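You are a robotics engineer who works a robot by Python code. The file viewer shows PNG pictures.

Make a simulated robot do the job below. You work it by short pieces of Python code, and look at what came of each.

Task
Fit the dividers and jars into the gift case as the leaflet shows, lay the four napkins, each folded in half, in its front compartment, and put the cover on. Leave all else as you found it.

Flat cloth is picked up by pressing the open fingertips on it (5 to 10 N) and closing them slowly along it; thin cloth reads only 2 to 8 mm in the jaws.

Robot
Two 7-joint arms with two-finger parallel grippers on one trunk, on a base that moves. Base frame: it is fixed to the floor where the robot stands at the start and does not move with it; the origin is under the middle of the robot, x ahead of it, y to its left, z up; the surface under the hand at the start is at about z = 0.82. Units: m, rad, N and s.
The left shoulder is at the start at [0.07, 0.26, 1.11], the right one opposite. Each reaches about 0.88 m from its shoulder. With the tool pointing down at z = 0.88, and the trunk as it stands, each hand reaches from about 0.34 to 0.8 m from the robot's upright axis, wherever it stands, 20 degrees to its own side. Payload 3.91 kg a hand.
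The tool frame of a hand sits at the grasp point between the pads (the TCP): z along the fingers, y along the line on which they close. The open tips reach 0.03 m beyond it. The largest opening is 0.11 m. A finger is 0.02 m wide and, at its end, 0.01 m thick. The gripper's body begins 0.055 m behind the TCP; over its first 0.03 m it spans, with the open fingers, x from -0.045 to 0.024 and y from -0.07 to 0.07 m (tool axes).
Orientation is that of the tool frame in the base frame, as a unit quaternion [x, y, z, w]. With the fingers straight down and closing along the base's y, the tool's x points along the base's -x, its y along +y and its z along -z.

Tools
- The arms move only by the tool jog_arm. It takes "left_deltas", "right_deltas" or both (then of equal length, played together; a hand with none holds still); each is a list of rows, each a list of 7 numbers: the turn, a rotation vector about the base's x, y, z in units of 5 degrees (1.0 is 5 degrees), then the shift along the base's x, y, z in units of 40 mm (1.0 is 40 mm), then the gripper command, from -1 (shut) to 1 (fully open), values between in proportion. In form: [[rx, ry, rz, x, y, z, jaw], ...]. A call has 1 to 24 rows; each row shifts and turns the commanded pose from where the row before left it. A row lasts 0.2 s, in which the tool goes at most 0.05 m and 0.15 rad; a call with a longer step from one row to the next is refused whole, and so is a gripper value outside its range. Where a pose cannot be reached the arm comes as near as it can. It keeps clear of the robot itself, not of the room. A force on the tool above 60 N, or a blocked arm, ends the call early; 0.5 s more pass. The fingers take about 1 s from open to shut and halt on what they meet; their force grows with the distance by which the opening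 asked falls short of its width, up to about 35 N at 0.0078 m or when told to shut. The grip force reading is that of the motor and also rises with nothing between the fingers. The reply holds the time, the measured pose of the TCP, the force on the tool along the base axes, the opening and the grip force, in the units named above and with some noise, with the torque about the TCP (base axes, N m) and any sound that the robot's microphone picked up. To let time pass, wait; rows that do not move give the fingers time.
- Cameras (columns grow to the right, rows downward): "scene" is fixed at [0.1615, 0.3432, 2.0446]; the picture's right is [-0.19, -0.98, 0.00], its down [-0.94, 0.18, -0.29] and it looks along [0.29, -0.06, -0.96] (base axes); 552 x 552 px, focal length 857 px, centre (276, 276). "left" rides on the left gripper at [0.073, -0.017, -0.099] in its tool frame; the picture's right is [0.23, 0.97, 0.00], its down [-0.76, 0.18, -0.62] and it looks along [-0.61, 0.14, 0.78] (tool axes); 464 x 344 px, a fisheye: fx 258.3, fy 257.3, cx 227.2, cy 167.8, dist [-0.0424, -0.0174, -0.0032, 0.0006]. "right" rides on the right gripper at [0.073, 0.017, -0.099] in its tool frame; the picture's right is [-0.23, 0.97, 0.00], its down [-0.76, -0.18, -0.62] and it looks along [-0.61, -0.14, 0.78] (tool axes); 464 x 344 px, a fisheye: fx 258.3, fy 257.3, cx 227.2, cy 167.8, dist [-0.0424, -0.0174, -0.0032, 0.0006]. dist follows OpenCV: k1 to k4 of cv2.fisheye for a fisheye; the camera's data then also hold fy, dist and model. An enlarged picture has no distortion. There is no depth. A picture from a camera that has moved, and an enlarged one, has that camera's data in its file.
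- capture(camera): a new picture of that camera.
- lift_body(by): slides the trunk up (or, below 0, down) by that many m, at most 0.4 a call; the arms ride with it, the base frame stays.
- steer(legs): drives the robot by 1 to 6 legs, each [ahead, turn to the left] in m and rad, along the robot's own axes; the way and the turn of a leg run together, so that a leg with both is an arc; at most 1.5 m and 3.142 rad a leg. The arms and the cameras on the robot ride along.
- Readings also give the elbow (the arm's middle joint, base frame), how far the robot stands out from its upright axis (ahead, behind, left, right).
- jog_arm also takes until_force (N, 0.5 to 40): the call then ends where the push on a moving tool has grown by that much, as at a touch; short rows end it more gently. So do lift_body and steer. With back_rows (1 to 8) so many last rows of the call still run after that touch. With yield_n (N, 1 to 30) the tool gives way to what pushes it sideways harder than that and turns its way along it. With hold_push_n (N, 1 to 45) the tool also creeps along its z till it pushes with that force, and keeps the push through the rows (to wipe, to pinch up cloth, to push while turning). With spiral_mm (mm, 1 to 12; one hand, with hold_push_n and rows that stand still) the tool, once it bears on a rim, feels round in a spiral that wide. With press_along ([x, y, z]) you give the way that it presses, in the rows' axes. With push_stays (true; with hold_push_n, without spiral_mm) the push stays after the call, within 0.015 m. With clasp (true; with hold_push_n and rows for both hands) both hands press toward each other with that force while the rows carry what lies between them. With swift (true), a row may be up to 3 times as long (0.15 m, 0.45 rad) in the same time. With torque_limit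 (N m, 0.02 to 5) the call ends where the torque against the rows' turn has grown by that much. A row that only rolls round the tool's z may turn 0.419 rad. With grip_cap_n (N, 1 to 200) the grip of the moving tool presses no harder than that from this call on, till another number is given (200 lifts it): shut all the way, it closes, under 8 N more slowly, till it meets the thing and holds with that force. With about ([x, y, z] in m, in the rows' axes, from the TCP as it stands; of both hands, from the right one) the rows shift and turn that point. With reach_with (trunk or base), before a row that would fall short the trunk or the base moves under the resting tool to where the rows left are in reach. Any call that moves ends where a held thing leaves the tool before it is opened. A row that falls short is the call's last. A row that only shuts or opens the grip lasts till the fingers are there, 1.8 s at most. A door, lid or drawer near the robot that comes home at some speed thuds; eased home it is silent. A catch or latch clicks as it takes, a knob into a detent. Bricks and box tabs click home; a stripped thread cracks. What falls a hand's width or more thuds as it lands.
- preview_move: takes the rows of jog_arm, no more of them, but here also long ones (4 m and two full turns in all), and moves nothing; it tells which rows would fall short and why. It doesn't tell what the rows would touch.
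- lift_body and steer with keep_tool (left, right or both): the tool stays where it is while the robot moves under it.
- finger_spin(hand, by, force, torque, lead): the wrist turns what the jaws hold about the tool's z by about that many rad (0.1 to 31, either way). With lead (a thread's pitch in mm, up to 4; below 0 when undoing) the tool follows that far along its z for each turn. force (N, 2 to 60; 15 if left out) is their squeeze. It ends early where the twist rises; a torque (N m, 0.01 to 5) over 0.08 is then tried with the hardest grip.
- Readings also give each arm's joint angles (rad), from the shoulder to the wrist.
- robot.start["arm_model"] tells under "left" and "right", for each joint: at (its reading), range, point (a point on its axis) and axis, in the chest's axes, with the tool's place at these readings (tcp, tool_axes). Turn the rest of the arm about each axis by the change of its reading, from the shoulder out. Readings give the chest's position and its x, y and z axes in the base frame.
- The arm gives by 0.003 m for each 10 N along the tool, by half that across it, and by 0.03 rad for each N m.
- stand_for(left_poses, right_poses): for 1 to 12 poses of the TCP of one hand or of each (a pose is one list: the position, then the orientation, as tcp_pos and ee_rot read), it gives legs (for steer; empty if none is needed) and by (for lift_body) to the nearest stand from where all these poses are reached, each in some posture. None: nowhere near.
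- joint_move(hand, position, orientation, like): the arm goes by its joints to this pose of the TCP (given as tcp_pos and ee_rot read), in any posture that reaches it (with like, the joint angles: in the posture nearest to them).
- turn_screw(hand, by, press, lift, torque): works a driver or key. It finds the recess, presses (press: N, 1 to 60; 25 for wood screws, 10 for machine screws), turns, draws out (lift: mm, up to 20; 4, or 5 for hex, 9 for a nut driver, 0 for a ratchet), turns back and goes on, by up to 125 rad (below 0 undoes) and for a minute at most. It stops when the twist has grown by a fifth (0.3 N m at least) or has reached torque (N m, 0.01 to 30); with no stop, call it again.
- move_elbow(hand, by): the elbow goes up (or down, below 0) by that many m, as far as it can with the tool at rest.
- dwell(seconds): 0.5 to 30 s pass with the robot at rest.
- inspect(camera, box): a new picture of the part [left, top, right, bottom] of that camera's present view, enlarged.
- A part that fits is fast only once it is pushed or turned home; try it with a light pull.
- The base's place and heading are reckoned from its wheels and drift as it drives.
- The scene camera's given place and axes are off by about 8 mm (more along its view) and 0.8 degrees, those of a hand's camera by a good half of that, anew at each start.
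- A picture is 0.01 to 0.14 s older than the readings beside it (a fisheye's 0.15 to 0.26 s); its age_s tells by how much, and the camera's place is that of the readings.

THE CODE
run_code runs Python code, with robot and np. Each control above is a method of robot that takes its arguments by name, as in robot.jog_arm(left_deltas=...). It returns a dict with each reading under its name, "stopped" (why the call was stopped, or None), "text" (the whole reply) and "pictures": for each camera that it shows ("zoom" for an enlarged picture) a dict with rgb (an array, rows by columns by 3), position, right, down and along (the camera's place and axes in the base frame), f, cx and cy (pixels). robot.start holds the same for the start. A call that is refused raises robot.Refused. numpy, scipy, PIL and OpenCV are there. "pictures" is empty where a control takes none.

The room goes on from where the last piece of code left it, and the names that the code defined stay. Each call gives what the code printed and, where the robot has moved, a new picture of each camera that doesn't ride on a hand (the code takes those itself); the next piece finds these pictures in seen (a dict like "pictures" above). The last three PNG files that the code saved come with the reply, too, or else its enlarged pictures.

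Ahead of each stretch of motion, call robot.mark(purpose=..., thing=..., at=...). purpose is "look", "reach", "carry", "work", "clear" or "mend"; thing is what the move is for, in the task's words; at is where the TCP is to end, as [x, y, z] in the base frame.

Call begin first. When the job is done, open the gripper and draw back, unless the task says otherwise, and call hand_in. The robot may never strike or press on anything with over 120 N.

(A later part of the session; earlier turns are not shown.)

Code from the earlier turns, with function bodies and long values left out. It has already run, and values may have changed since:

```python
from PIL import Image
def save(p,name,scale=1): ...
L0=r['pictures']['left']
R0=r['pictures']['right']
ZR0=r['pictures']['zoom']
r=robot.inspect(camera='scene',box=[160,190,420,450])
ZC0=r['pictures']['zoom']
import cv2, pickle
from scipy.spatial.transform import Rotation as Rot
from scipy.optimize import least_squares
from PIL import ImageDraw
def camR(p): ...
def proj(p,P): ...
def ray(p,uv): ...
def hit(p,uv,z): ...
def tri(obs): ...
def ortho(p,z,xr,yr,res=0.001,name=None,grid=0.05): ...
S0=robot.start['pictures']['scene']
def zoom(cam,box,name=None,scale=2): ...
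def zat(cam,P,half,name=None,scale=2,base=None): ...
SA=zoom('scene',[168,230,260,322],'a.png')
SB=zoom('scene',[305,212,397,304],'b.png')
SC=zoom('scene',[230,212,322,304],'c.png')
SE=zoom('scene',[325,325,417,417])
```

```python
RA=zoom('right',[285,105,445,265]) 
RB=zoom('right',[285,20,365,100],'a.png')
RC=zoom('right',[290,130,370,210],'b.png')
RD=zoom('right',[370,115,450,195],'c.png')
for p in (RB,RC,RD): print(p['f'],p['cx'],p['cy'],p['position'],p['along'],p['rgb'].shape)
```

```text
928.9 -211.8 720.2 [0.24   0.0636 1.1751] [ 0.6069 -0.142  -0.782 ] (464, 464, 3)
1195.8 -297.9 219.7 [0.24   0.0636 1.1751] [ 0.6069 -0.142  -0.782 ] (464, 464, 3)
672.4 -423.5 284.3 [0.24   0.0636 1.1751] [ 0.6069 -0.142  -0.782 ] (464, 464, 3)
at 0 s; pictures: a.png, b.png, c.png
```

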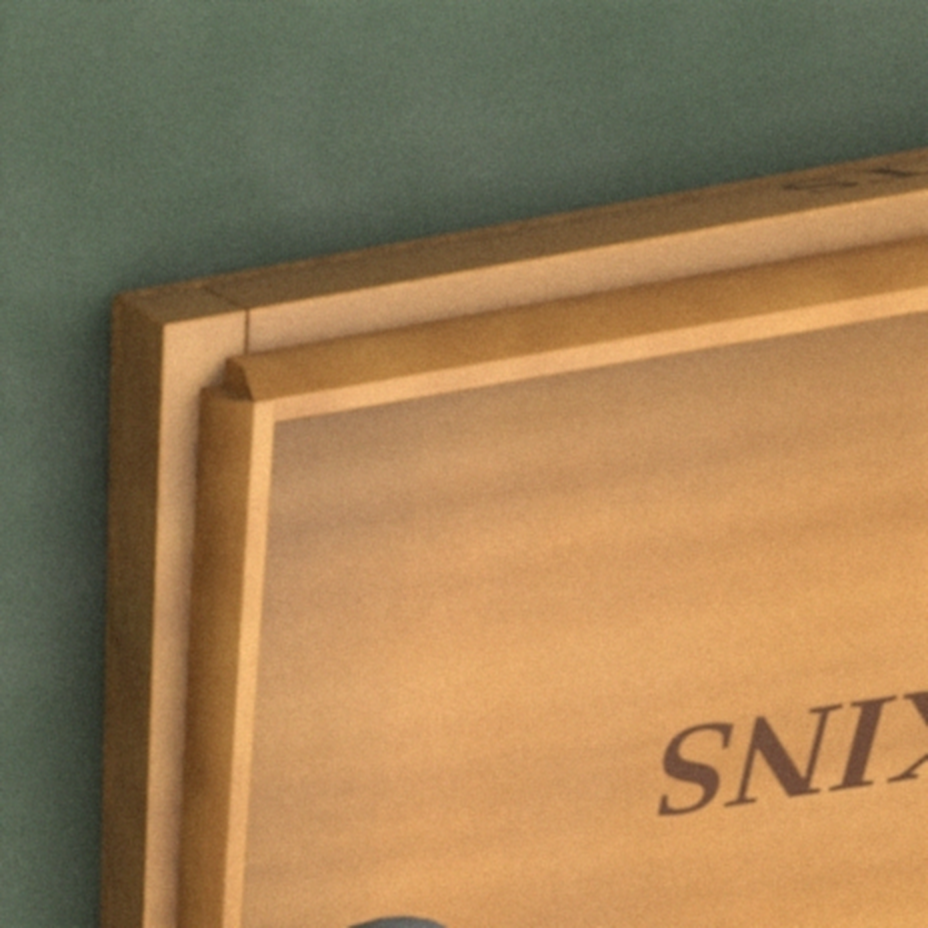

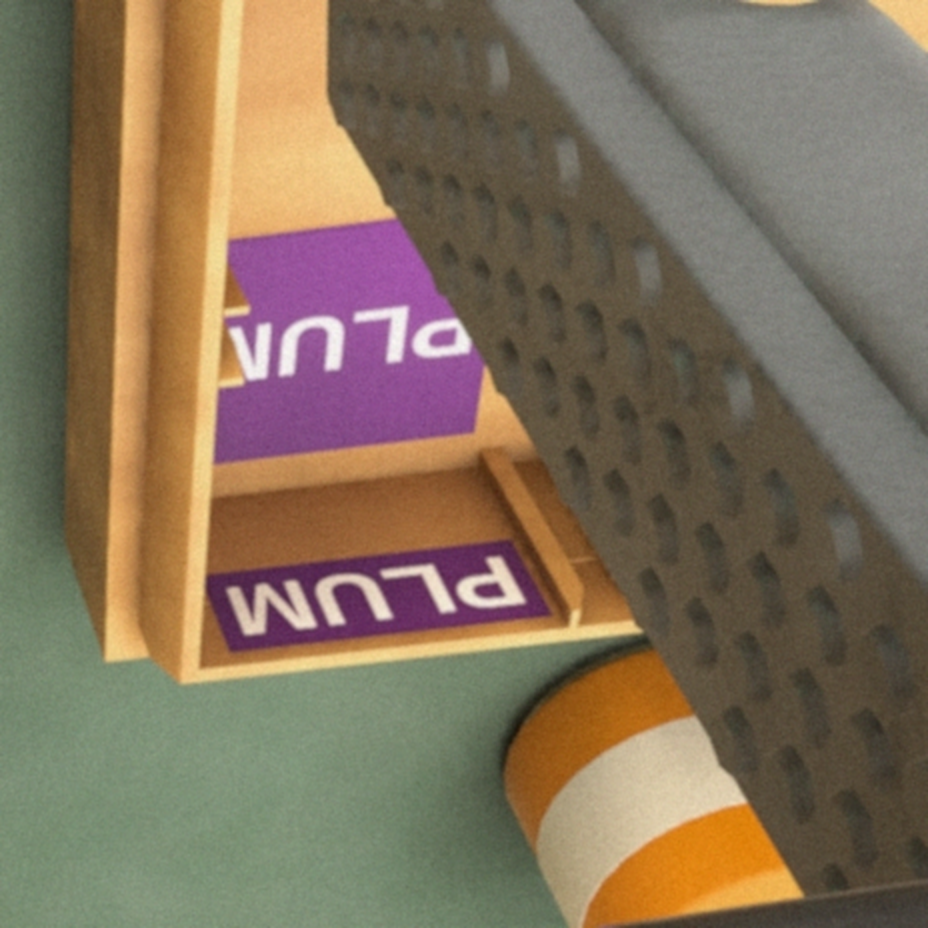

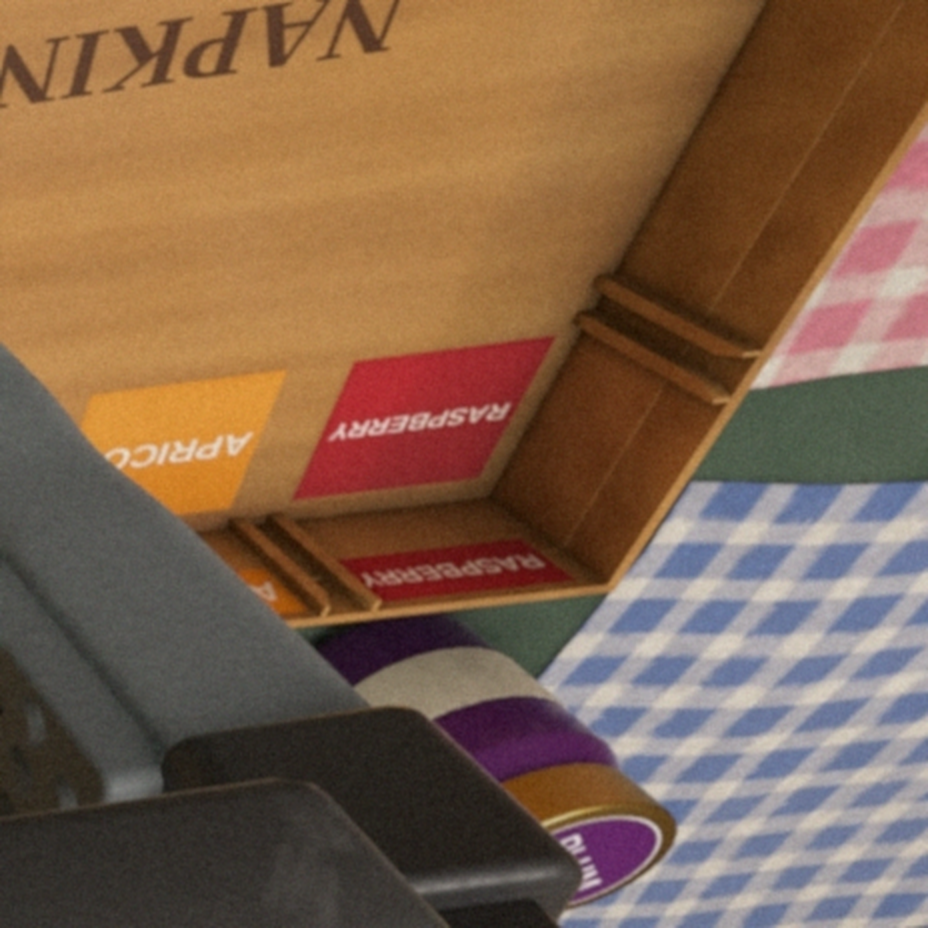

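```python
LA=zoom('left',[10,60,100,150],'a.png')
LB=zoom('left',[110,75,190,155],'b.png')
save(SE,'c.png',2)
for p in (LA,LB): print(p['f'],p['cx'],p['cy'],p['position'],p['along'],p['rgb'].shape)
```

```text
541.9 759.2 441.8 [0.3496 0.4654 1.1731] [ 0.6071  0.141  -0.782 ] (464, 464, 3)
1226.0 642.1 517.8 [0.3496 0.4654 1.1731] [ 0.6071  0.141  -0.782 ] (464, 464, 3)
at 0 s; pictures: a.png, b.png, c.png
```

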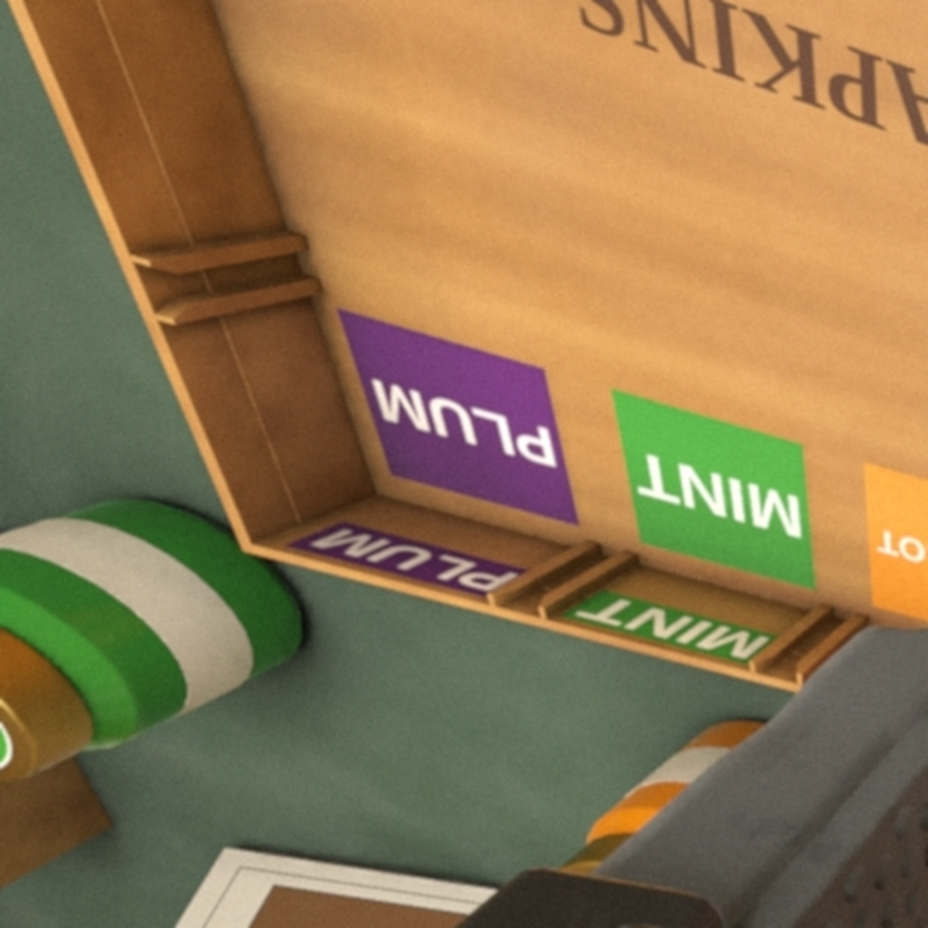

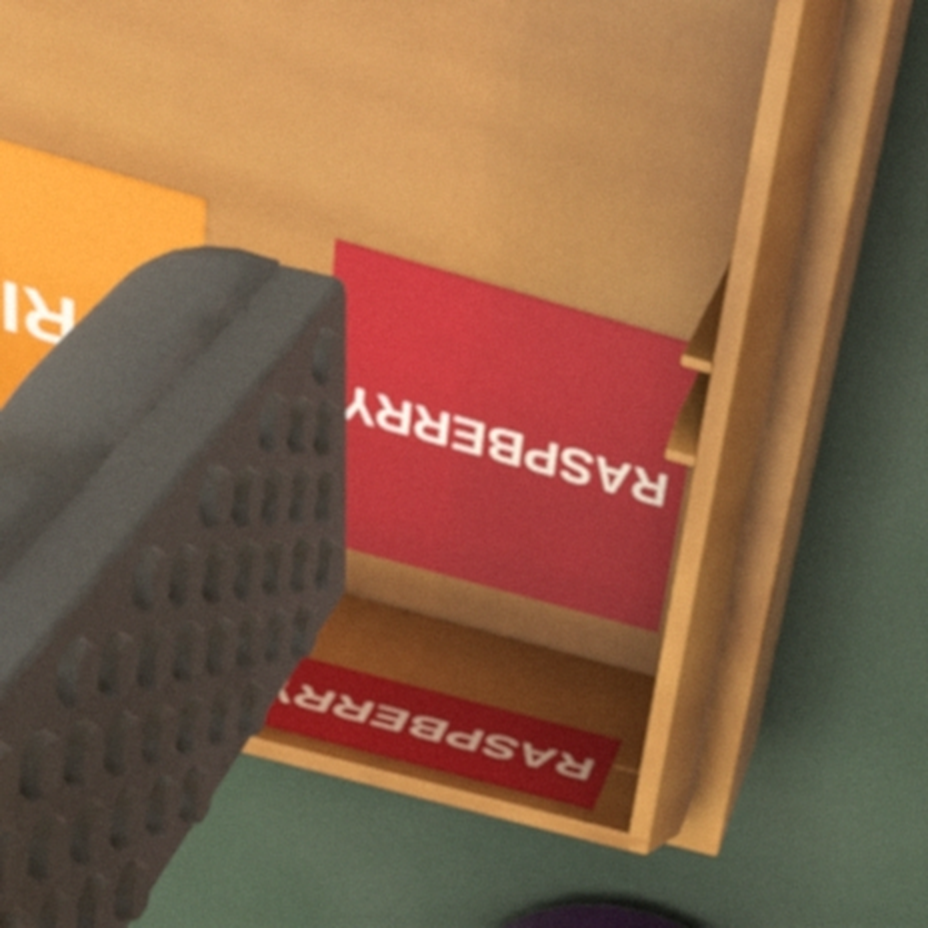

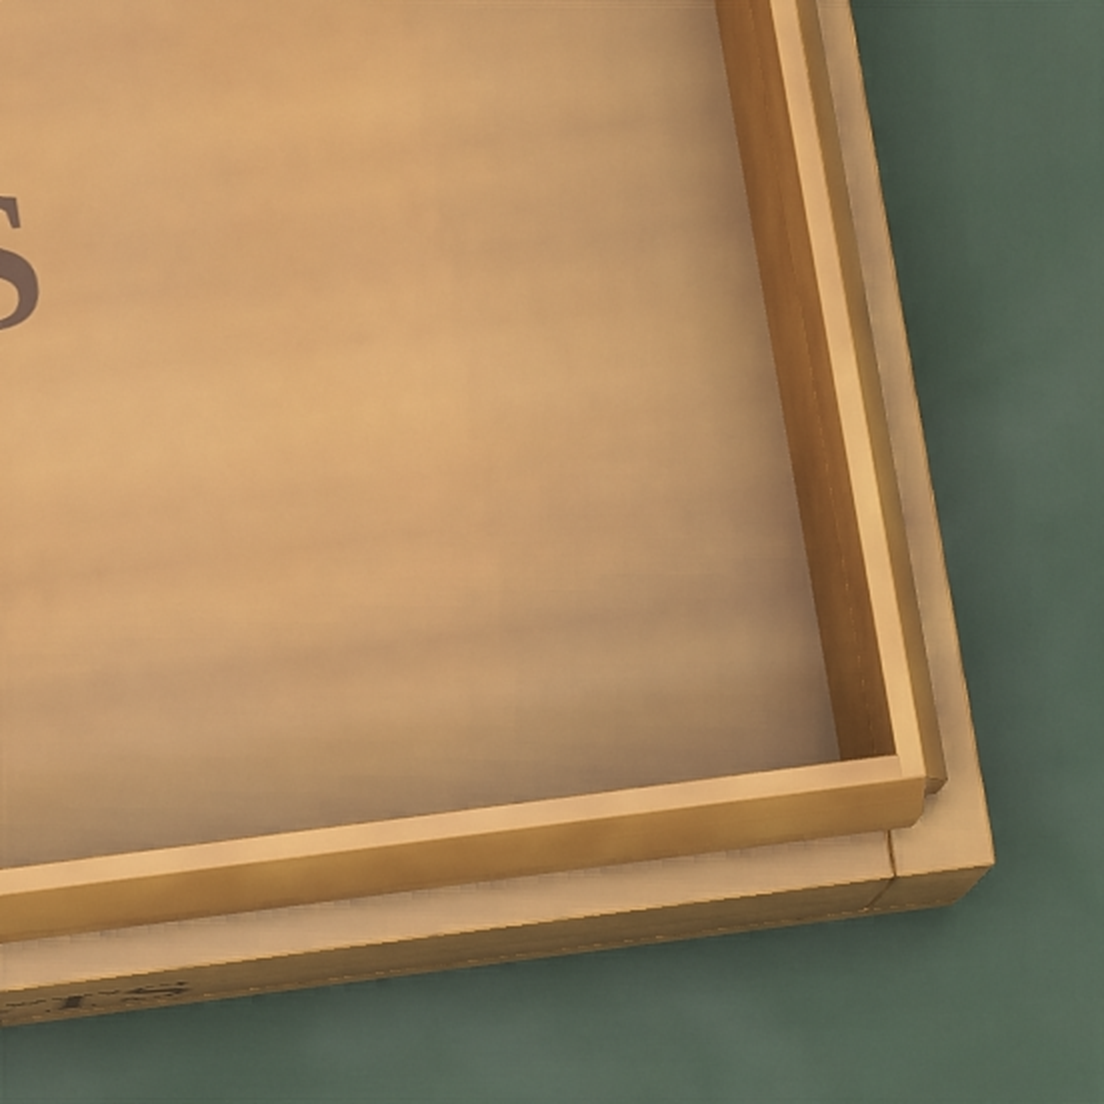

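```python
CAL={c:np.zeros(6) for c in ('scene','left','right')}
def corr(p,cam,d=None,e=None):
    d=CAL[cam] if d is None else d
    if e is not None: d=d+e
    R=camR(p); q=dict(p)
    q['position']=p['position']+d[3:]@R
    R2=Rot.from_rotvec(d[:3]).as_matrix().T@R
    q['right'],q['down'],q['along']=R2
    return q
CP=dict(cx=.46,cy=.275,yaw=-.06,zf=.826,W=.14,D=.125,Ht=.045,Hs=.03,t=.012,lu=.025,lv=.026,lc=.09,pitch=.072,su=.055,rg=.006,rd=.004,z0=-.006)
def cpt(name,c):
    k,pos=name.split('_'); su=1 if pos[0]=='b' else -1; sv=1 if pos[1]=='l' else -1
    if k in 'RAMP': l=[c['lc']+su*c['lu'],(1.5-'RAMP'.index(k))*c['pitch']+sv*c['lv'],0]
    elif k=='T': l=[su*c['D'],sv*c['W'],c['Ht']]
    elif k=='F': l=[su*c['D'],sv*c['W'],0]
    elif k=='O': l=[su*(c['D']+c['t']),sv*(c['W']+c['t']),c['Hs']]
    elif k=='B': l=[su*(c['D']+c['t']),sv*(c['W']+c['t']),c['z0']]
    elif k=='S': l=[c['su']+su*c['rg'],sv*(c['W']-c['rd']),c['Ht']]
    return c2w(l,c)
def c2w(l,c=None):
    c=c or CP; s,k=np.sin(c['yaw']),np.cos(c['yaw'])
    return np.array([c['cx']+k*l[0]-s*l[1],c['cy']+s*l[0]+k*l[1],c['zf']+l[2]])
def w2c(P,c=None):
    c=c or CP; s,k=np.sin(c['yaw']),np.cos(c['yaw']); d=np.asarray(P)-[c['cx'],c['cy'],c['zf']]
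    return np.array([k*d[0]+s*d[1],-s*d[0]+k*d[1],d[2]])
OBS=[]
def add(p,cam,shot,d,sc=2):
    for n,uv in d.items(): OBS.append((p,cam,shot,n,np.array(uv,float)/sc))
add(SA,'scene','s',dict(R_bl=(254,412),R_br=(681,360),R_fl=(292,794),R_fr=(725,741),A_bl=(824,341),A_fl=(870,723),T_bl=(160,251),F_bl=(201,355),O_bl=(69,213),S_bl=(240,737),S_fl=(252,848)))
add(SB,'scene','s',dict(P_bl=(317,419),P_br=(741,367),P_fl=(374,796),P_fr=(803,742),M_br=(175,436),M_fr=(230,814),T_br=(812,185),F_br=(778,299),O_br=(879,128),S_br=(862,671),S_fr=(880,779)))
add(SC,'scene','s',dict(A_br=(507,505),A_fr=(557,885),M_bl=(650,488),M_fl=(701,867)))
add(SE,'scene','s',dict(T_fr=(896,755),O_fr=(994,862),B_fr=(953,906)))
add(RB,'right','r0',dict(T_fr=(274,421),O_fr=(163,324),B_fr=(115,295)))
add(RC,'right','r0',dict(T_br=(199,668),O_br=(105,661),P_bl=(474,432),S_fr=(248,309),S_br=(243,381)))
add(RD,'right','r0',dict(R_fl=(555,336),R_fr=(354,361),R_br=(294,498),R_bl=(481,478),A_fl=(286,370),A_fr=(91,395),A_bl=(235,509),T_bl=(607,584),F_bl=(492,497)))
add(LA,'left','l0',dict(P_fr=(338,309),P_fl=(543,368),P_bl=(579,525),P_br=(392,474),M_fr=(612,389),M_fl=(802,444),M_bl=(815,589),M_br=(640,541),A_fr=(864,462),A_br=(872,608),T_br=(254,544),F_br=(376,495)))
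add(LB,'left','l0',dict(R_fr=(336,239),A_fl=(206,200),T_bl=(629,831),O_bl=(719,855),S_fl=(682,359),S_bl=(666,455)))
FREE={}
SHOT={}
EXTRA=[]
def BA(verbose=True):
    keys=list(CP); shots=sorted({o[2] for o in OBS if o[1]!='scene'}); fk=list(FREE); cams=list(CAL)
    x0=np.concatenate([[CP[k] for k in keys]]+[CAL[c] for c in cams]+[SHOT.get(s,np.zeros(6)) for s in shots]+[FREE[k] for k in fk])
    def unpack(x):
        c=dict(zip(keys,x)); i=len(keys)
        cal={n:x[i+6*j:i+6*j+6] for j,n in enumerate(cams)}; i+=18
        sh={n:x[i+6*j:i+6*j+6] for j,n in enumerate(shots)}; i+=6*len(shots)
        fr={n:x[i+3*j:i+3*j+3] for j,n in enumerate(fk)}
        return c,cal,sh,fr
    def res(x):
        c,cal,sh,fr=unpack(x); out=[]; cache={}
        for p,cam,shot,n,uv in OBS:
            if id(p) not in cache: cache[id(p)]=corr(p,cam,cal[cam],sh.get(shot))
            P=fr[n] if n in fr else cpt(n,c)
            out+=list((proj(cache[id(p)],P)-uv)/0.7)
        out+=list(cal['scene']/[.01,.01,.01,.006,.006,.012])
        for h in ('left','right'): out+=list(cal[h]/[.005,.005,.005,.003,.003,.004])
        for s in shots: out+=list(sh[s]/[.0012,.0012,.0012,.0005,.0005,.0005])
        for f in EXTRA: out+=list(f(c,cal,fr))
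        return np.array(out)
    s=least_squares(res,x0,x_scale=0.001,loss='soft_l1',f_scale=2)
    c,cal,sh,fr=unpack(s.x); CP.update(c); CAL.update(cal); SHOT.update(sh); FREE.update(fr)
    cov=np.linalg.pinv(s.jac.T@s.jac); sd=np.sqrt(np.diag(cov))
    r=res(s.x)[:2*len(OBS)].reshape(-1,2)*0.7
    if verbose:
        print({k:(round(float(c[k]),4),round(float(sd[i]),4)) for i,k in enumerate(keys)})
        for n in cams: print(n,cal[n].round(4))
        print('rms',np.sqrt((r**2).mean()).round(2),[(o[2],o[3],e.round(1)) for o,e in zip(OBS,r) if np.abs(e).max()>1.8])
BA()
```

```text
{'cx': (0.4383, 0.0031), 'cy': (0.2816, 0.0022), 'yaw': (-0.0724, 0.0038), 'zf': (0.8326, 0.0047), 'W': (0.1399, 0.0013), 'D': (0.1181, 0.0011), 'Ht': (0.0428, 0.0005), 'Hs': (0.0268, 0.0004), 't': (0.0118, 0.0001), 'lu': (0.0247, 0.0002), 'lv': (0.0267, 0.0002), 'lc': (0.0853, 0.0008), 'pitch': (0.0715, 0.0007), 'su': (0.0497, 0.0005), 'rg': (0.0069, 0.0001), 'rd': (0.0038, 0.0001), 'z0': (-0.0064, 0.001)}
scene [-0.014  -0.0056  0.0098 -0.0012 -0.0051 -0.0089]
left [ 0.0042 -0.0052 -0.0084 -0.0018  0.0009 -0.0037]
right [ 0.0047  0.002   0.0005  0.0014 -0.0031  0.0027]
rms 0.54 [('r0', 'A_bl', array([-2.3, -0.5]))]
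at 0 s; pictures: none, as the robot has not moved
```

```python
K1=zoom('right',[115,72,205,162],'a.png')
K2=zoom('right',[50,70,140,160],'b.png')
K3=zoom('right',[10,72,90,152],'c.png')
SR=zoom('scene',[460,240,552,332])
```

```text
at 0 s; pictures: a.png, b.png, c.png
```

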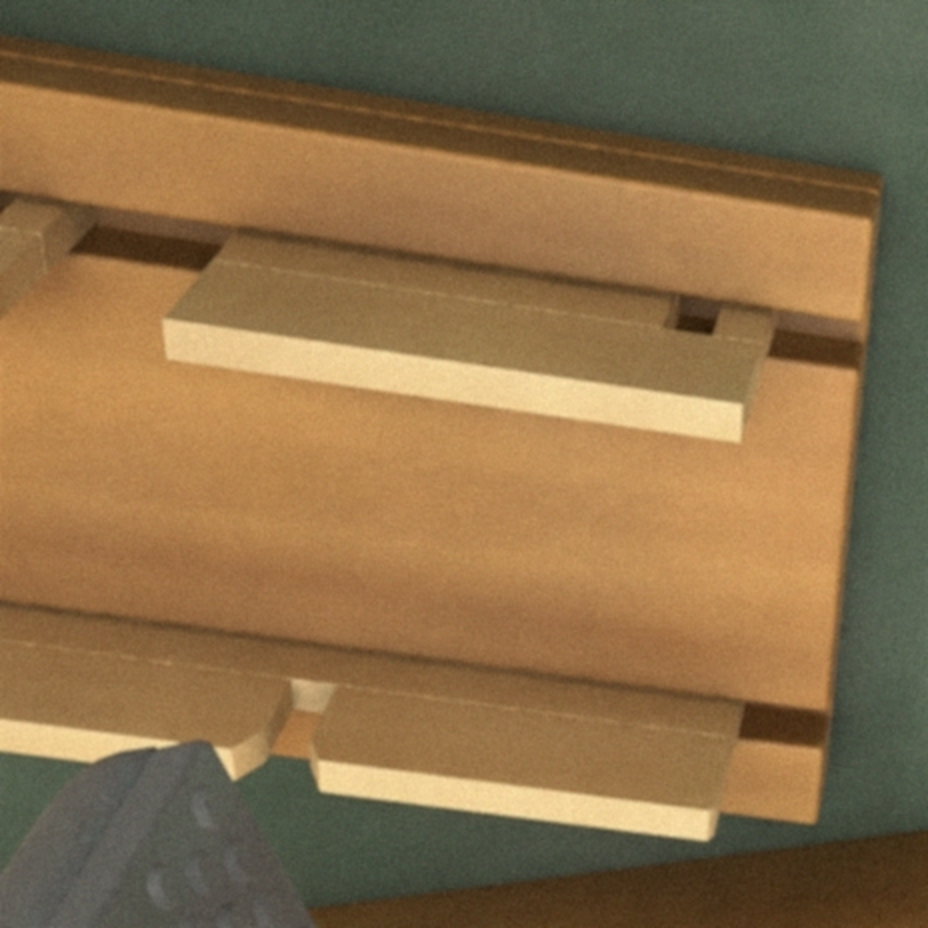

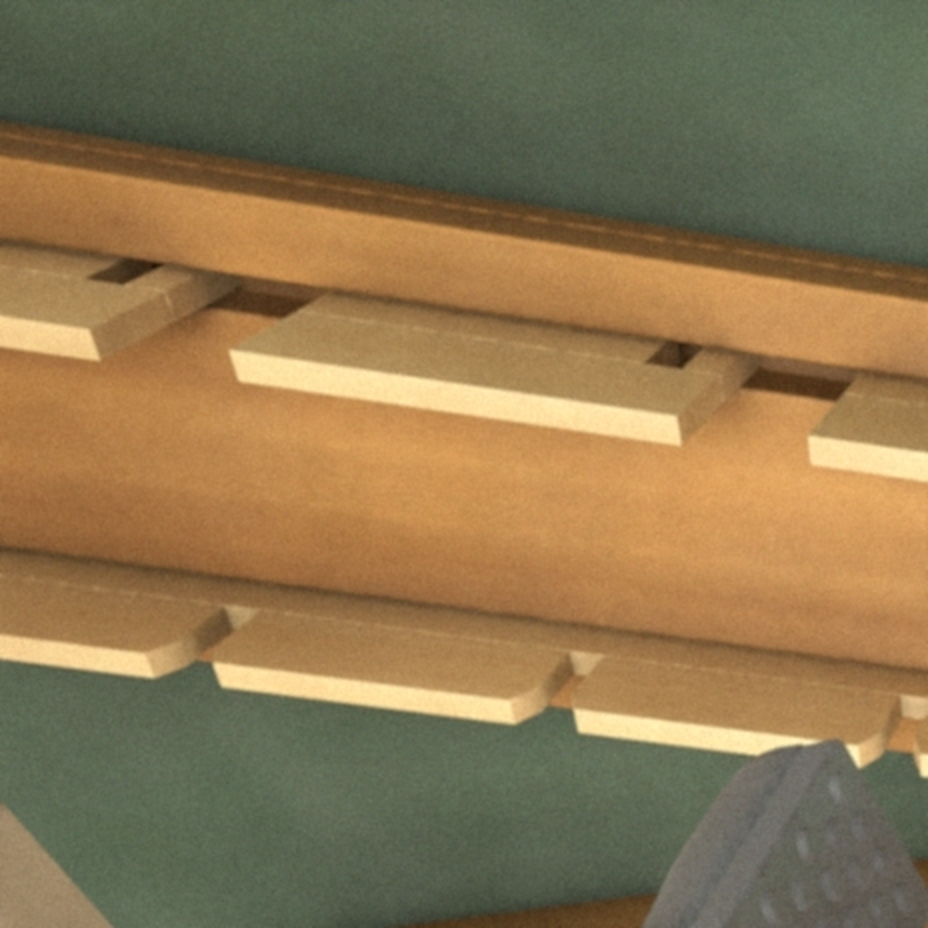

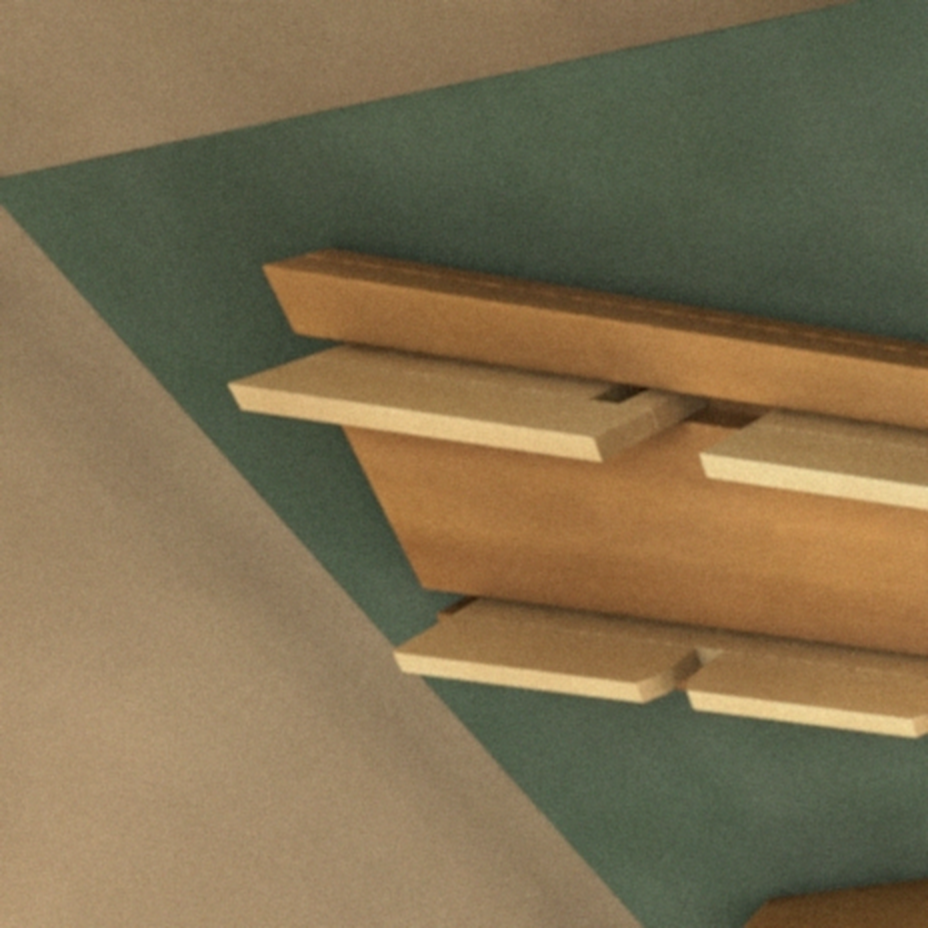

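```python
save(SR,'a.png',1.5)
SJ=zoom('scene',[460,15,552,107],'b.png',2)
SV=zoom('scene',[370,80,552,290],'c.png',2)
```

```text
at 0 s; pictures: a.png, b.png, c.png
```

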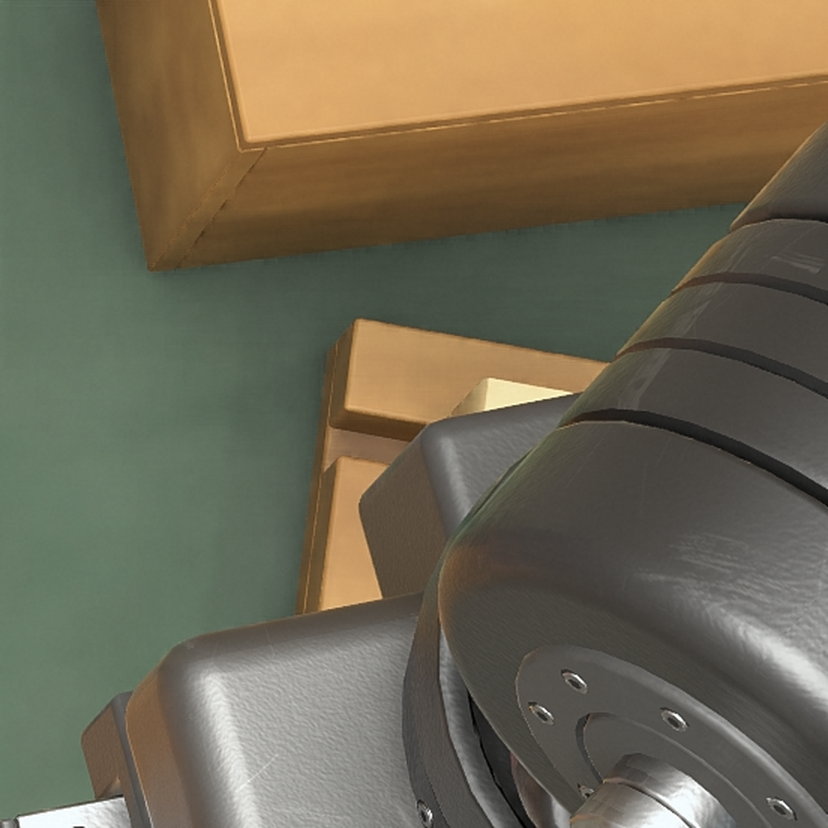

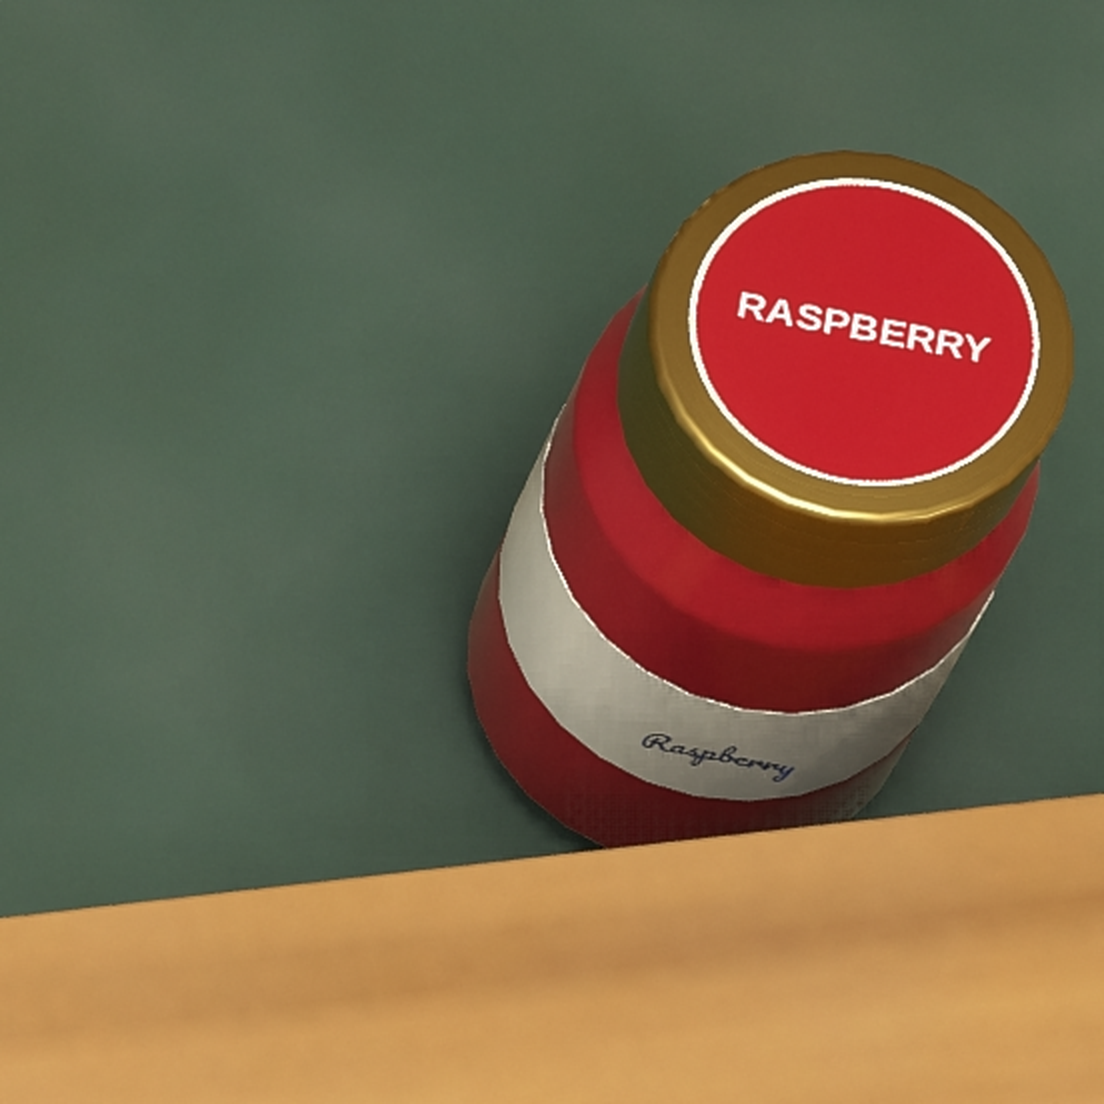

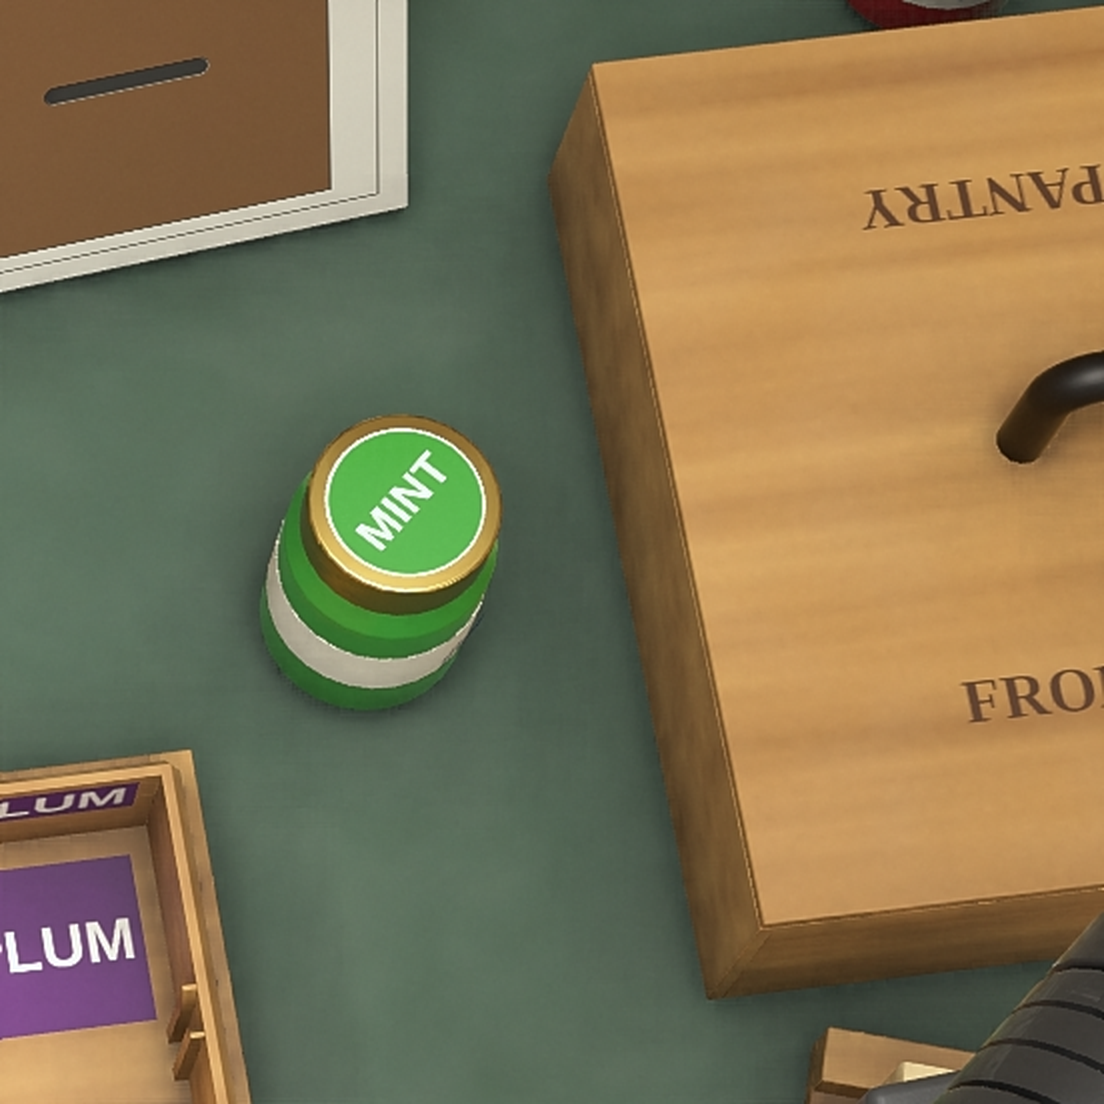

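```python
def C(p,cam,shot=None): return corr(p,cam,None,SHOT.get(shot))
h=lambda a,s=2: np.array(a,float)/s
print(tri([(C(SR,'scene'),h((487,378),1.5)),(C(K1,'right','r0'),h((710,840)))]))
print(tri([(C(SR,'scene'),h((357,320),1.5)),(C(K1,'right','r0'),h((817,823)))]))
pts=dict(L_bl=(K1,(710,840)),L_fl=(K1,(716,811)),L_fr=(K3,(394,652)),L_br=(K3,(402,671)),
 a_fl=(K1,(742,404)),a_bl=(K1,(741,442)),a_fr=(K1,(164,319)),a_br=(K1,(166,358)),
 b_fl=(K2,(679,415)),b_bl=(K2,(682,445)),b_fr=(K2,(229,350)),b_br=(K2,(238,382)),
 c_fl=(K3,(595,436)),c_bl=(K3,(602,461)),c_fr=(K3,(228,384)),c_br=(K3,(241,409)))
for z in (0.87,0.875):
    X={k:hit(C(p,'right','r0'),h(uv),z) for k,(p,uv) in pts.items()}
    for n in 'Labc':
        l=(X[n+'_bl']+X[n+'_fl'])/2; r_=(X[n+'_br']+X[n+'_fr'])/2; d=l-r_
        print(z,n,((l+r_)/2).round(4),'len',np.linalg.norm(d).round(4),'ang',np.degrees(np.arctan2(d[1],d[0])).round(2),'th',np.linalg.norm(X[n+'_bl']-X[n+'_fl']).round(4))
def Rdown(xang,tilt=0,tiltdir=0):
    # tool pointing down, tool x at heading xang (deg); fingers leaned by tilt toward heading tiltdir
    R=Rot.from_euler('z',xang-180,degrees=True)*Rot.from_quat([0,1,0,0])
    a=np.radians(tiltdir)
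    return Rot.from_rotvec(np.radians(tilt)*np.array([np.sin(a),-np.cos(a),0]))*R
ST=dict(robot.start)
def pose(hand,st=None):
    st=st or ST
    return np.array(st[hand+'_tcp_pos'],float),Rot.from_quat(st[hand+'_ee_rot'])
def prow(hand,wps,jaw=1):
    p,R=pose(hand); rows=[]
    for q,Q in wps:
        rows.append(list((Q*R.inv()).as_rotvec()/np.radians(5))+list((np.array(q)-p)/0.04)+[jaw]); p,R=np.array(q),Q
    return [[float(x) for x in r] for r in rows]
def prev(hand,wps):
    r=robot.preview_move(**{hand+'_deltas':prow(hand,wps)}); print(r['text']); return r
r=prev('right',[((0.38,-0.17,0.95),Rdown(68)),((0.38,-0.17,0.885),Rdown(68)),((0.38,-0.17,0.97),Rdown(68)),((0.488,0.278,0.97),Rdown(86)),((0.488,0.278,0.885),Rdown(86))])
r=prev('left',[((0.38,-0.17,0.95),Rdown(68)),((0.38,-0.17,0.885),Rdown(68)),((0.38,-0.17,0.97),Rdown(68)),((0.488,0.278,0.97),Rdown(86)),((0.488,0.278,0.885),Rdown(86))])
```

```text
(array([ 0.42517969, -0.04475928,  0.87676718]), [1.8992157462103313e-06, 1.8992157463012093e-06])
(array([ 0.44581941, -0.03702637,  0.84539491]), [5.648519626506565e-05, 5.648519626494633e-05])
0.87 L [ 0.3732 -0.1773  0.87  ] len 0.2839 ang 67.79 th 0.0059
0.87 a [ 0.3463 -0.0555  0.87  ] len 0.0802 ang 67.8 th 0.0059
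0.87 b [ 0.3068 -0.1523  0.87  ] len 0.0807 ang 68.02 th 0.0061
0.87 c [ 0.2672 -0.2491  0.87  ] len 0.0809 ang 68.05 th 0.0063
0.875 L [ 0.371  -0.1732  0.875 ] len 0.2792 ang 67.79 th 0.0058
0.875 a [ 0.3446 -0.0535  0.875 ] len 0.0789 ang 67.8 th 0.0058
0.875 b [ 0.3057 -0.1487  0.875 ] len 0.0794 ang 68.02 th 0.006
0.875 c [ 0.2667 -0.2439  0.875 ] len 0.0796 ang 68.05 th 0.0062
right hand would fall short: row 4, 5 (row 4: the arm would meet the robot's body; short by 0.148 m and 0.087 rad; no clear posture reaches the last pose from here; with reach_with the robot looks for a place from which the rows are in reach)
left hand would fall short: row 1, 2, 3, 4 (row 1: joint 2, 5 at its end (1 is at the shoulder); short by 0.381 m and 1.117 rad; another posture of the arm reaches the last pose; with reach_with the robot looks for a place from which the rows are in reach)
at 0 s; pictures: scene
```

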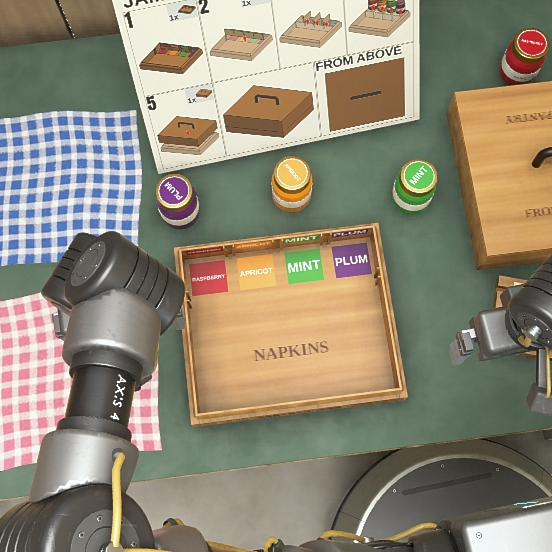

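```python
def P7(p,R): return [float(x) for x in list(p)+list(R.as_quat())]
yawc=np.degrees(CP['yaw'])
pickL=P7((0.371,-0.173,0.885),Rdown(68)); putL=P7(c2w((0.0497,0,0.055)),Rdown(90+yawc))
pa=P7((0.345,-0.054,0.885),Rdown(68)); pb=P7((0.306,-0.149,0.885),Rdown(68)); pc=P7((0.267,-0.244,0.885),Rdown(68))
puts=[P7(c2w((0.08,v,0.055)),Rdown(180+yawc)) for v in (0.0715,0,-0.0715)]
def sf(**k):
    r=robot.stand_for(**k); print(r['text'] if 'text' in r else r); return r
r=sf(right_poses=[pickL,putL]); print(r.keys())
sf(right_poses=[pickL,putL,pa,pb,pc]+puts)
sf(left_poses=[pickL,putL,pa,pb,pc]+puts)
rj=P7((0.79,-0.16,0.91),Rdown(180)); rp=P7(c2w((0.085,0.107,0.085)),Rdown(200))
sf(right_poses=[rj,rp])
sf(right_poses=[pickL,putL,pa,pb,pc,rj,rp]+puts)
```

```text
legs: [[0.0, -1.571], [-0.225, 0.0], [0.0, 1.571]]
by: 0.0
dict_keys(['stopped', 'text', 'legs', 'by', 'pictures'])
legs: [[0.0, -1.571], [-0.3, 0.0], [0.0, 1.571]]
by: 0.0
legs: [[0.0, -0.785], [-0.1061, 0.0], [0.0, 0.262]]
by: 0.0
legs: [[0.0, 0.785], [0.2121, 0.0], [0.0, -0.524]]
by: 0.0
legs: [[0.0, 0.785], [0.2121, 0.0], [0.0, -0.262]]
by: 0.3
at 0 s; pictures: scene
```

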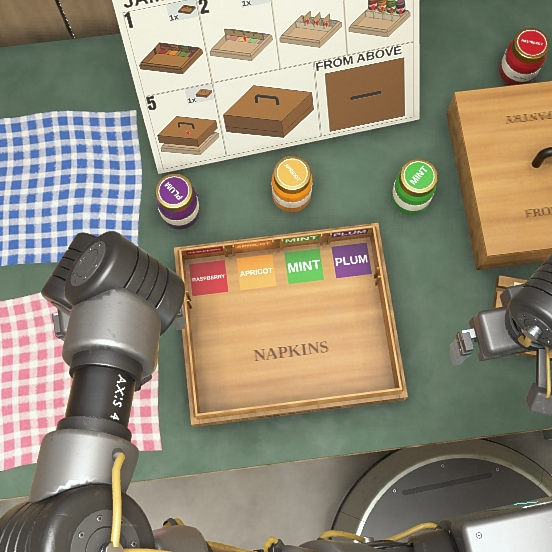

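```python
AM=robot.start['arm_model']
def fk(hand,q,full=False):
    m=AM[hand]; R=np.eye(3); t=np.zeros(3); pts=[]
    for i in range(7):
        a=np.array(m['axis'][i]); a=a/np.linalg.norm(a); p=np.array(m['point'][i])
        pts.append(R@p+t)
        Ri=Rot.from_rotvec(a*(q[i]-m['at'][i])).as_matrix()
        t=R@(p-Ri@p)+t; R=R@Ri
    P=R@np.array(m['tcp'])+t; Q=R@np.array(m['tool_axes']).T
    return (P,Q,pts) if full else (P,Q)
def ik(hand,P,R,base=(0,0,0,1.1103),q0=None,n=4,mg=0.08):
    B=Rot.from_euler('z',base[2],degrees=True); Pl=B.inv().apply(np.array(P)-[base[0],base[1],base[3]]); Rl=(B.inv()*R).as_matrix()
    rg=np.array(AM[hand]['range']); lo,hi=rg[:,0]+mg,rg[:,1]-mg; best=None; rs=np.random.RandomState(0)
    for k in range(n):
        s=np.clip(np.array(q0 if q0 is not None else AM[hand]['at'])+(rs.randn(7)*0.7 if k else 0),lo+.01,hi-.01)
        def f(q):
            p,Q=fk(hand,q); return np.r_[p-Pl,0.2*Rot.from_matrix(Q@Rl.T).as_rotvec()]
        o=least_squares(f,s,bounds=(lo,hi),max_nfev=40); e=np.linalg.norm(o.fun)
        if best is None or e<best[0]: best=(e,o.x)
        if e<1e-3: break
    return best
Sc=C(S0,'scene')
print('rasp',[hit(C(SJ,'scene'),h((864,332)),z).round(4) for z in (0.90,0.91)])
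print('mint',[hit(C(SV,'scene'),h((405,502)),z).round(4) for z in (0.90,0.91)], hit(C(SV,'scene'),h((362,612)),0.826))
for n,uv in dict(tbl=(594,65),tfl=(763,928)).items(): print(n,[hit(C(SV,'scene'),h(uv),z).round(4) for z in (0.89,0.90)])
for n,uv in dict(bbl=(549,180),bfl=(708,998)).items(): print(n,hit(C(SV,'scene'),h(uv),0.826).round(4))
T=dict(L=((0.371,-0.173,0.885),Rdown(68)),putL=(c2w((0.0497,0,0.055)),Rdown(86)),c=((0.267,-0.244,0.885),Rdown(68)),a=((0.345,-0.054,0.885),Rdown(68)),
 p1=(c2w((0.08,0.0715,0.055)),Rdown(176)),rj=((0.785,-0.155,0.91),Rdown(170,20,-10)),rp=(c2w((0.085,0.107,0.085)),Rdown(200,20,20)),cov=((0.595,-0.175,0.95),Rdown(86)),covp=(c2w((0,0,0.16)),Rdown(86)))
for b in [(0.03,0.3,-4),(0.03,0.3,5),(0.03,0.25,0),(0.03,0.25,10),(0.06,0.3,0),(0.03,0.35,-4)]:
    print(b,{k:round(float(ik('right',*v,base=b+(1.11,),n=2)[0]),3) for k,v in T.items()})
```

```text
rasp [array([ 0.7792, -0.1668,  0.9   ]), array([ 0.7739, -0.1623,  0.91  ])]
mint [array([0.6023, 0.0539, 0.9   ]), array([0.5985, 0.0564, 0.91  ])] [0.59938579 0.05594706 0.826     ]
tbl [array([ 0.7264, -0.0343,  0.89  ]), array([ 0.7215, -0.0311,  0.9   ])]
tfl [array([ 0.4662, -0.0132,  0.89  ]), array([ 0.4636, -0.0101,  0.9   ])]
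bbl [ 0.7229 -0.0322  0.826 ]
bfl [ 0.4658 -0.012   0.826 ]
(0.03, 0.3, -4) {'L': 0.0, 'putL': 0.001, 'c': 0.078, 'a': 0.02, 'p1': 0.002, 'rj': 0.163, 'rp': 0.028, 'cov': 0.0, 'covp': 0.0}
(0.03, 0.3, 5) {'L': 0.049, 'putL': 0.0, 'c': 0.0, 'a': 0.045, 'p1': 0.0, 'rj': 0.159, 'rp': 0.0, 'cov': 0.002, 'covp': 0.001}
(0.03, 0.25, 0) {'L': 0.0, 'putL': 0.001, 'c': 0.08, 'a': 0.041, 'p1': 0.0, 'rj': 0.143, 'rp': 0.028, 'cov': 0.0, 'covp': 0.001}
(0.03, 0.25, 10) {'L': 0.009, 'putL': 0.0, 'c': 0.017, 'a': 0.067, 'p1': 0.0, 'rj': 0.14, 'rp': 0.0, 'cov': 0.0, 'covp': 0.001}
(0.06, 0.3, 0) {'L': 0.024, 'putL': 0.0, 'c': 0.0, 'a': 0.052, 'p1': 0.001, 'rj': 0.152, 'rp': 0.001, 'cov': 0.002, 'covp': 0.001}
(0.03, 0.35, -4) {'L': 0.0, 'putL': 0.0, 'c': 0.001, 'a': 0.006, 'p1': 0.0, 'rj': 0.181, 'rp': 0.018, 'cov': 0.001, 'covp': 0.001}
at 0 s; pictures: none, as the robot has not moved
```

```python
def rotm(a,t):
    K=np.array([[0,-a[2],a[1]],[a[2],0,-a[0]],[-a[1],a[0],0]]); return np.eye(3)+np.sin(t)*K+(1-np.cos(t))*K@K
MD={h_:dict(ax=np.array(AM[h_]['axis'])/np.linalg.norm(AM[h_]['axis'],axis=1)[:,None],pt=np.array(AM[h_]['point']),at=np.array(AM[h_]['at']),rg=np.array(AM[h_]['range']),tcp=np.array(AM[h_]['tcp']),T=np.array(AM[h_]['tool_axes']).T) for h_ in AM}
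def fkj(hand,q):
    m=MD[hand]; R=np.eye(3); t=np.zeros(3); pts=np.zeros((7,3)); axs=np.zeros((7,3))
    for i in range(7):
        pts[i]=R@m['pt'][i]+t; axs[i]=R@m['ax'][i]
        Ri=rotm(m['ax'][i],q[i]-m['at'][i]); t=R@(m['pt'][i]-Ri@m['pt'][i])+t; R=R@Ri
    P=R@m['tcp']+t
    return P,R@m['T'],pts,np.vstack([np.cross(axs,P-pts).T,0.2*axs.T])
def ik(hand,P,R,base=(0,0,0,1.1103),q0=None,n=10,mg=0.06,allsol=False):
    B=Rot.from_euler('z',base[2],degrees=True); Pl=B.inv().apply(np.array(P)-[base[0],base[1],base[3]]); Rl=(B.inv()*R).as_matrix()
    m=MD[hand]; lo,hi=m['rg'][:,0]+mg,m['rg'][:,1]-mg; best=None; rs=np.random.RandomState(0); sols=[]
    for k in range(n):
        q=np.clip(np.array(q0 if q0 is not None else m['at']),lo,hi) if k==0 else rs.uniform(lo,hi)
        for it in range(60):
            p,Q,_,J=fkj(hand,q); e=np.r_[Pl-p,0.2*cv2.Rodrigues(Rl@Q.T)[0].ravel()]; en=np.linalg.norm(e)
            if en<3e-4: break
            if en>0.1: e=e*0.1/en
            for _ in range(3):
                dq=J.T@np.linalg.solve(J@J.T+4e-4*np.eye(6),e)
                bad=((q<=lo+1e-6)&(dq<0))|((q>=hi-1e-6)&(dq>0))
                if not bad.any(): break
                J=J.copy(); J[:,bad]=0
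            q=np.clip(q+dq,lo,hi)
        if best is None or en<best[0]: best=(en,q)
        if en<1e-3:
            sols.append(q)
            if not allsol: break
    return sols if allsol else best
q=MD['right']['at'].copy()
for e in (0.05,0.3,0.6): q[3]=e; print(np.linalg.norm(fkj('right',q)[2][5]-MD['right']['pt'][1]))
for b in [(0.03,0.3,-4),(0.03,0.3,5),(0.03,0.25,0),(0.03,0.25,10),(0.06,0.3,0),(0.03,0.35,-4)]:
    print(b,{k:round(float(ik('right',*v,base=b+(1.11,),n=8)[0]),3) for k,v in T.items()})
```

```text
0.6410977205324723
0.6421152050958582
0.6307642366696721
(0.03, 0.3, -4) {'L': 0.0, 'putL': 0.0, 'c': 0.0, 'a': 0.014, 'p1': 0.0, 'rj': 0.001, 'rp': 0.021, 'cov': 0.0, 'covp': 0.0}
(0.03, 0.3, 5) {'L': 0.0, 'putL': 0.0, 'c': 0.0, 'a': 0.037, 'p1': 0.0, 'rj': 0.0, 'rp': 0.0, 'cov': 0.0, 'covp': 0.0}
(0.03, 0.25, 0) {'L': 0.0, 'putL': 0.0, 'c': 0.006, 'a': 0.035, 'p1': 0.0, 'rj': 0.0, 'rp': 0.021, 'cov': 0.0, 'covp': 0.0}
(0.03, 0.25, 10) {'L': 0.005, 'putL': 0.0, 'c': 0.012, 'a': 0.062, 'p1': 0.0, 'rj': 0.0, 'rp': 0.0, 'cov': 0.0, 'covp': 0.0}
(0.06, 0.3, 0) {'L': 0.0, 'putL': 0.0, 'c': 0.0, 'a': 0.045, 'p1': 0.0, 'rj': 0.0, 'rp': 0.0, 'cov': 0.0, 'covp': 0.0}
(0.03, 0.35, -4) {'L': 0.0, 'putL': 0.0, 'c': 0.0, 'a': 0.001, 'p1': 0.0, 'rj': 0.0, 'rp': 0.012, 'cov': 0.0, 'covp': 0.0}
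at 0 s; pictures: none, as the robot has not moved
```

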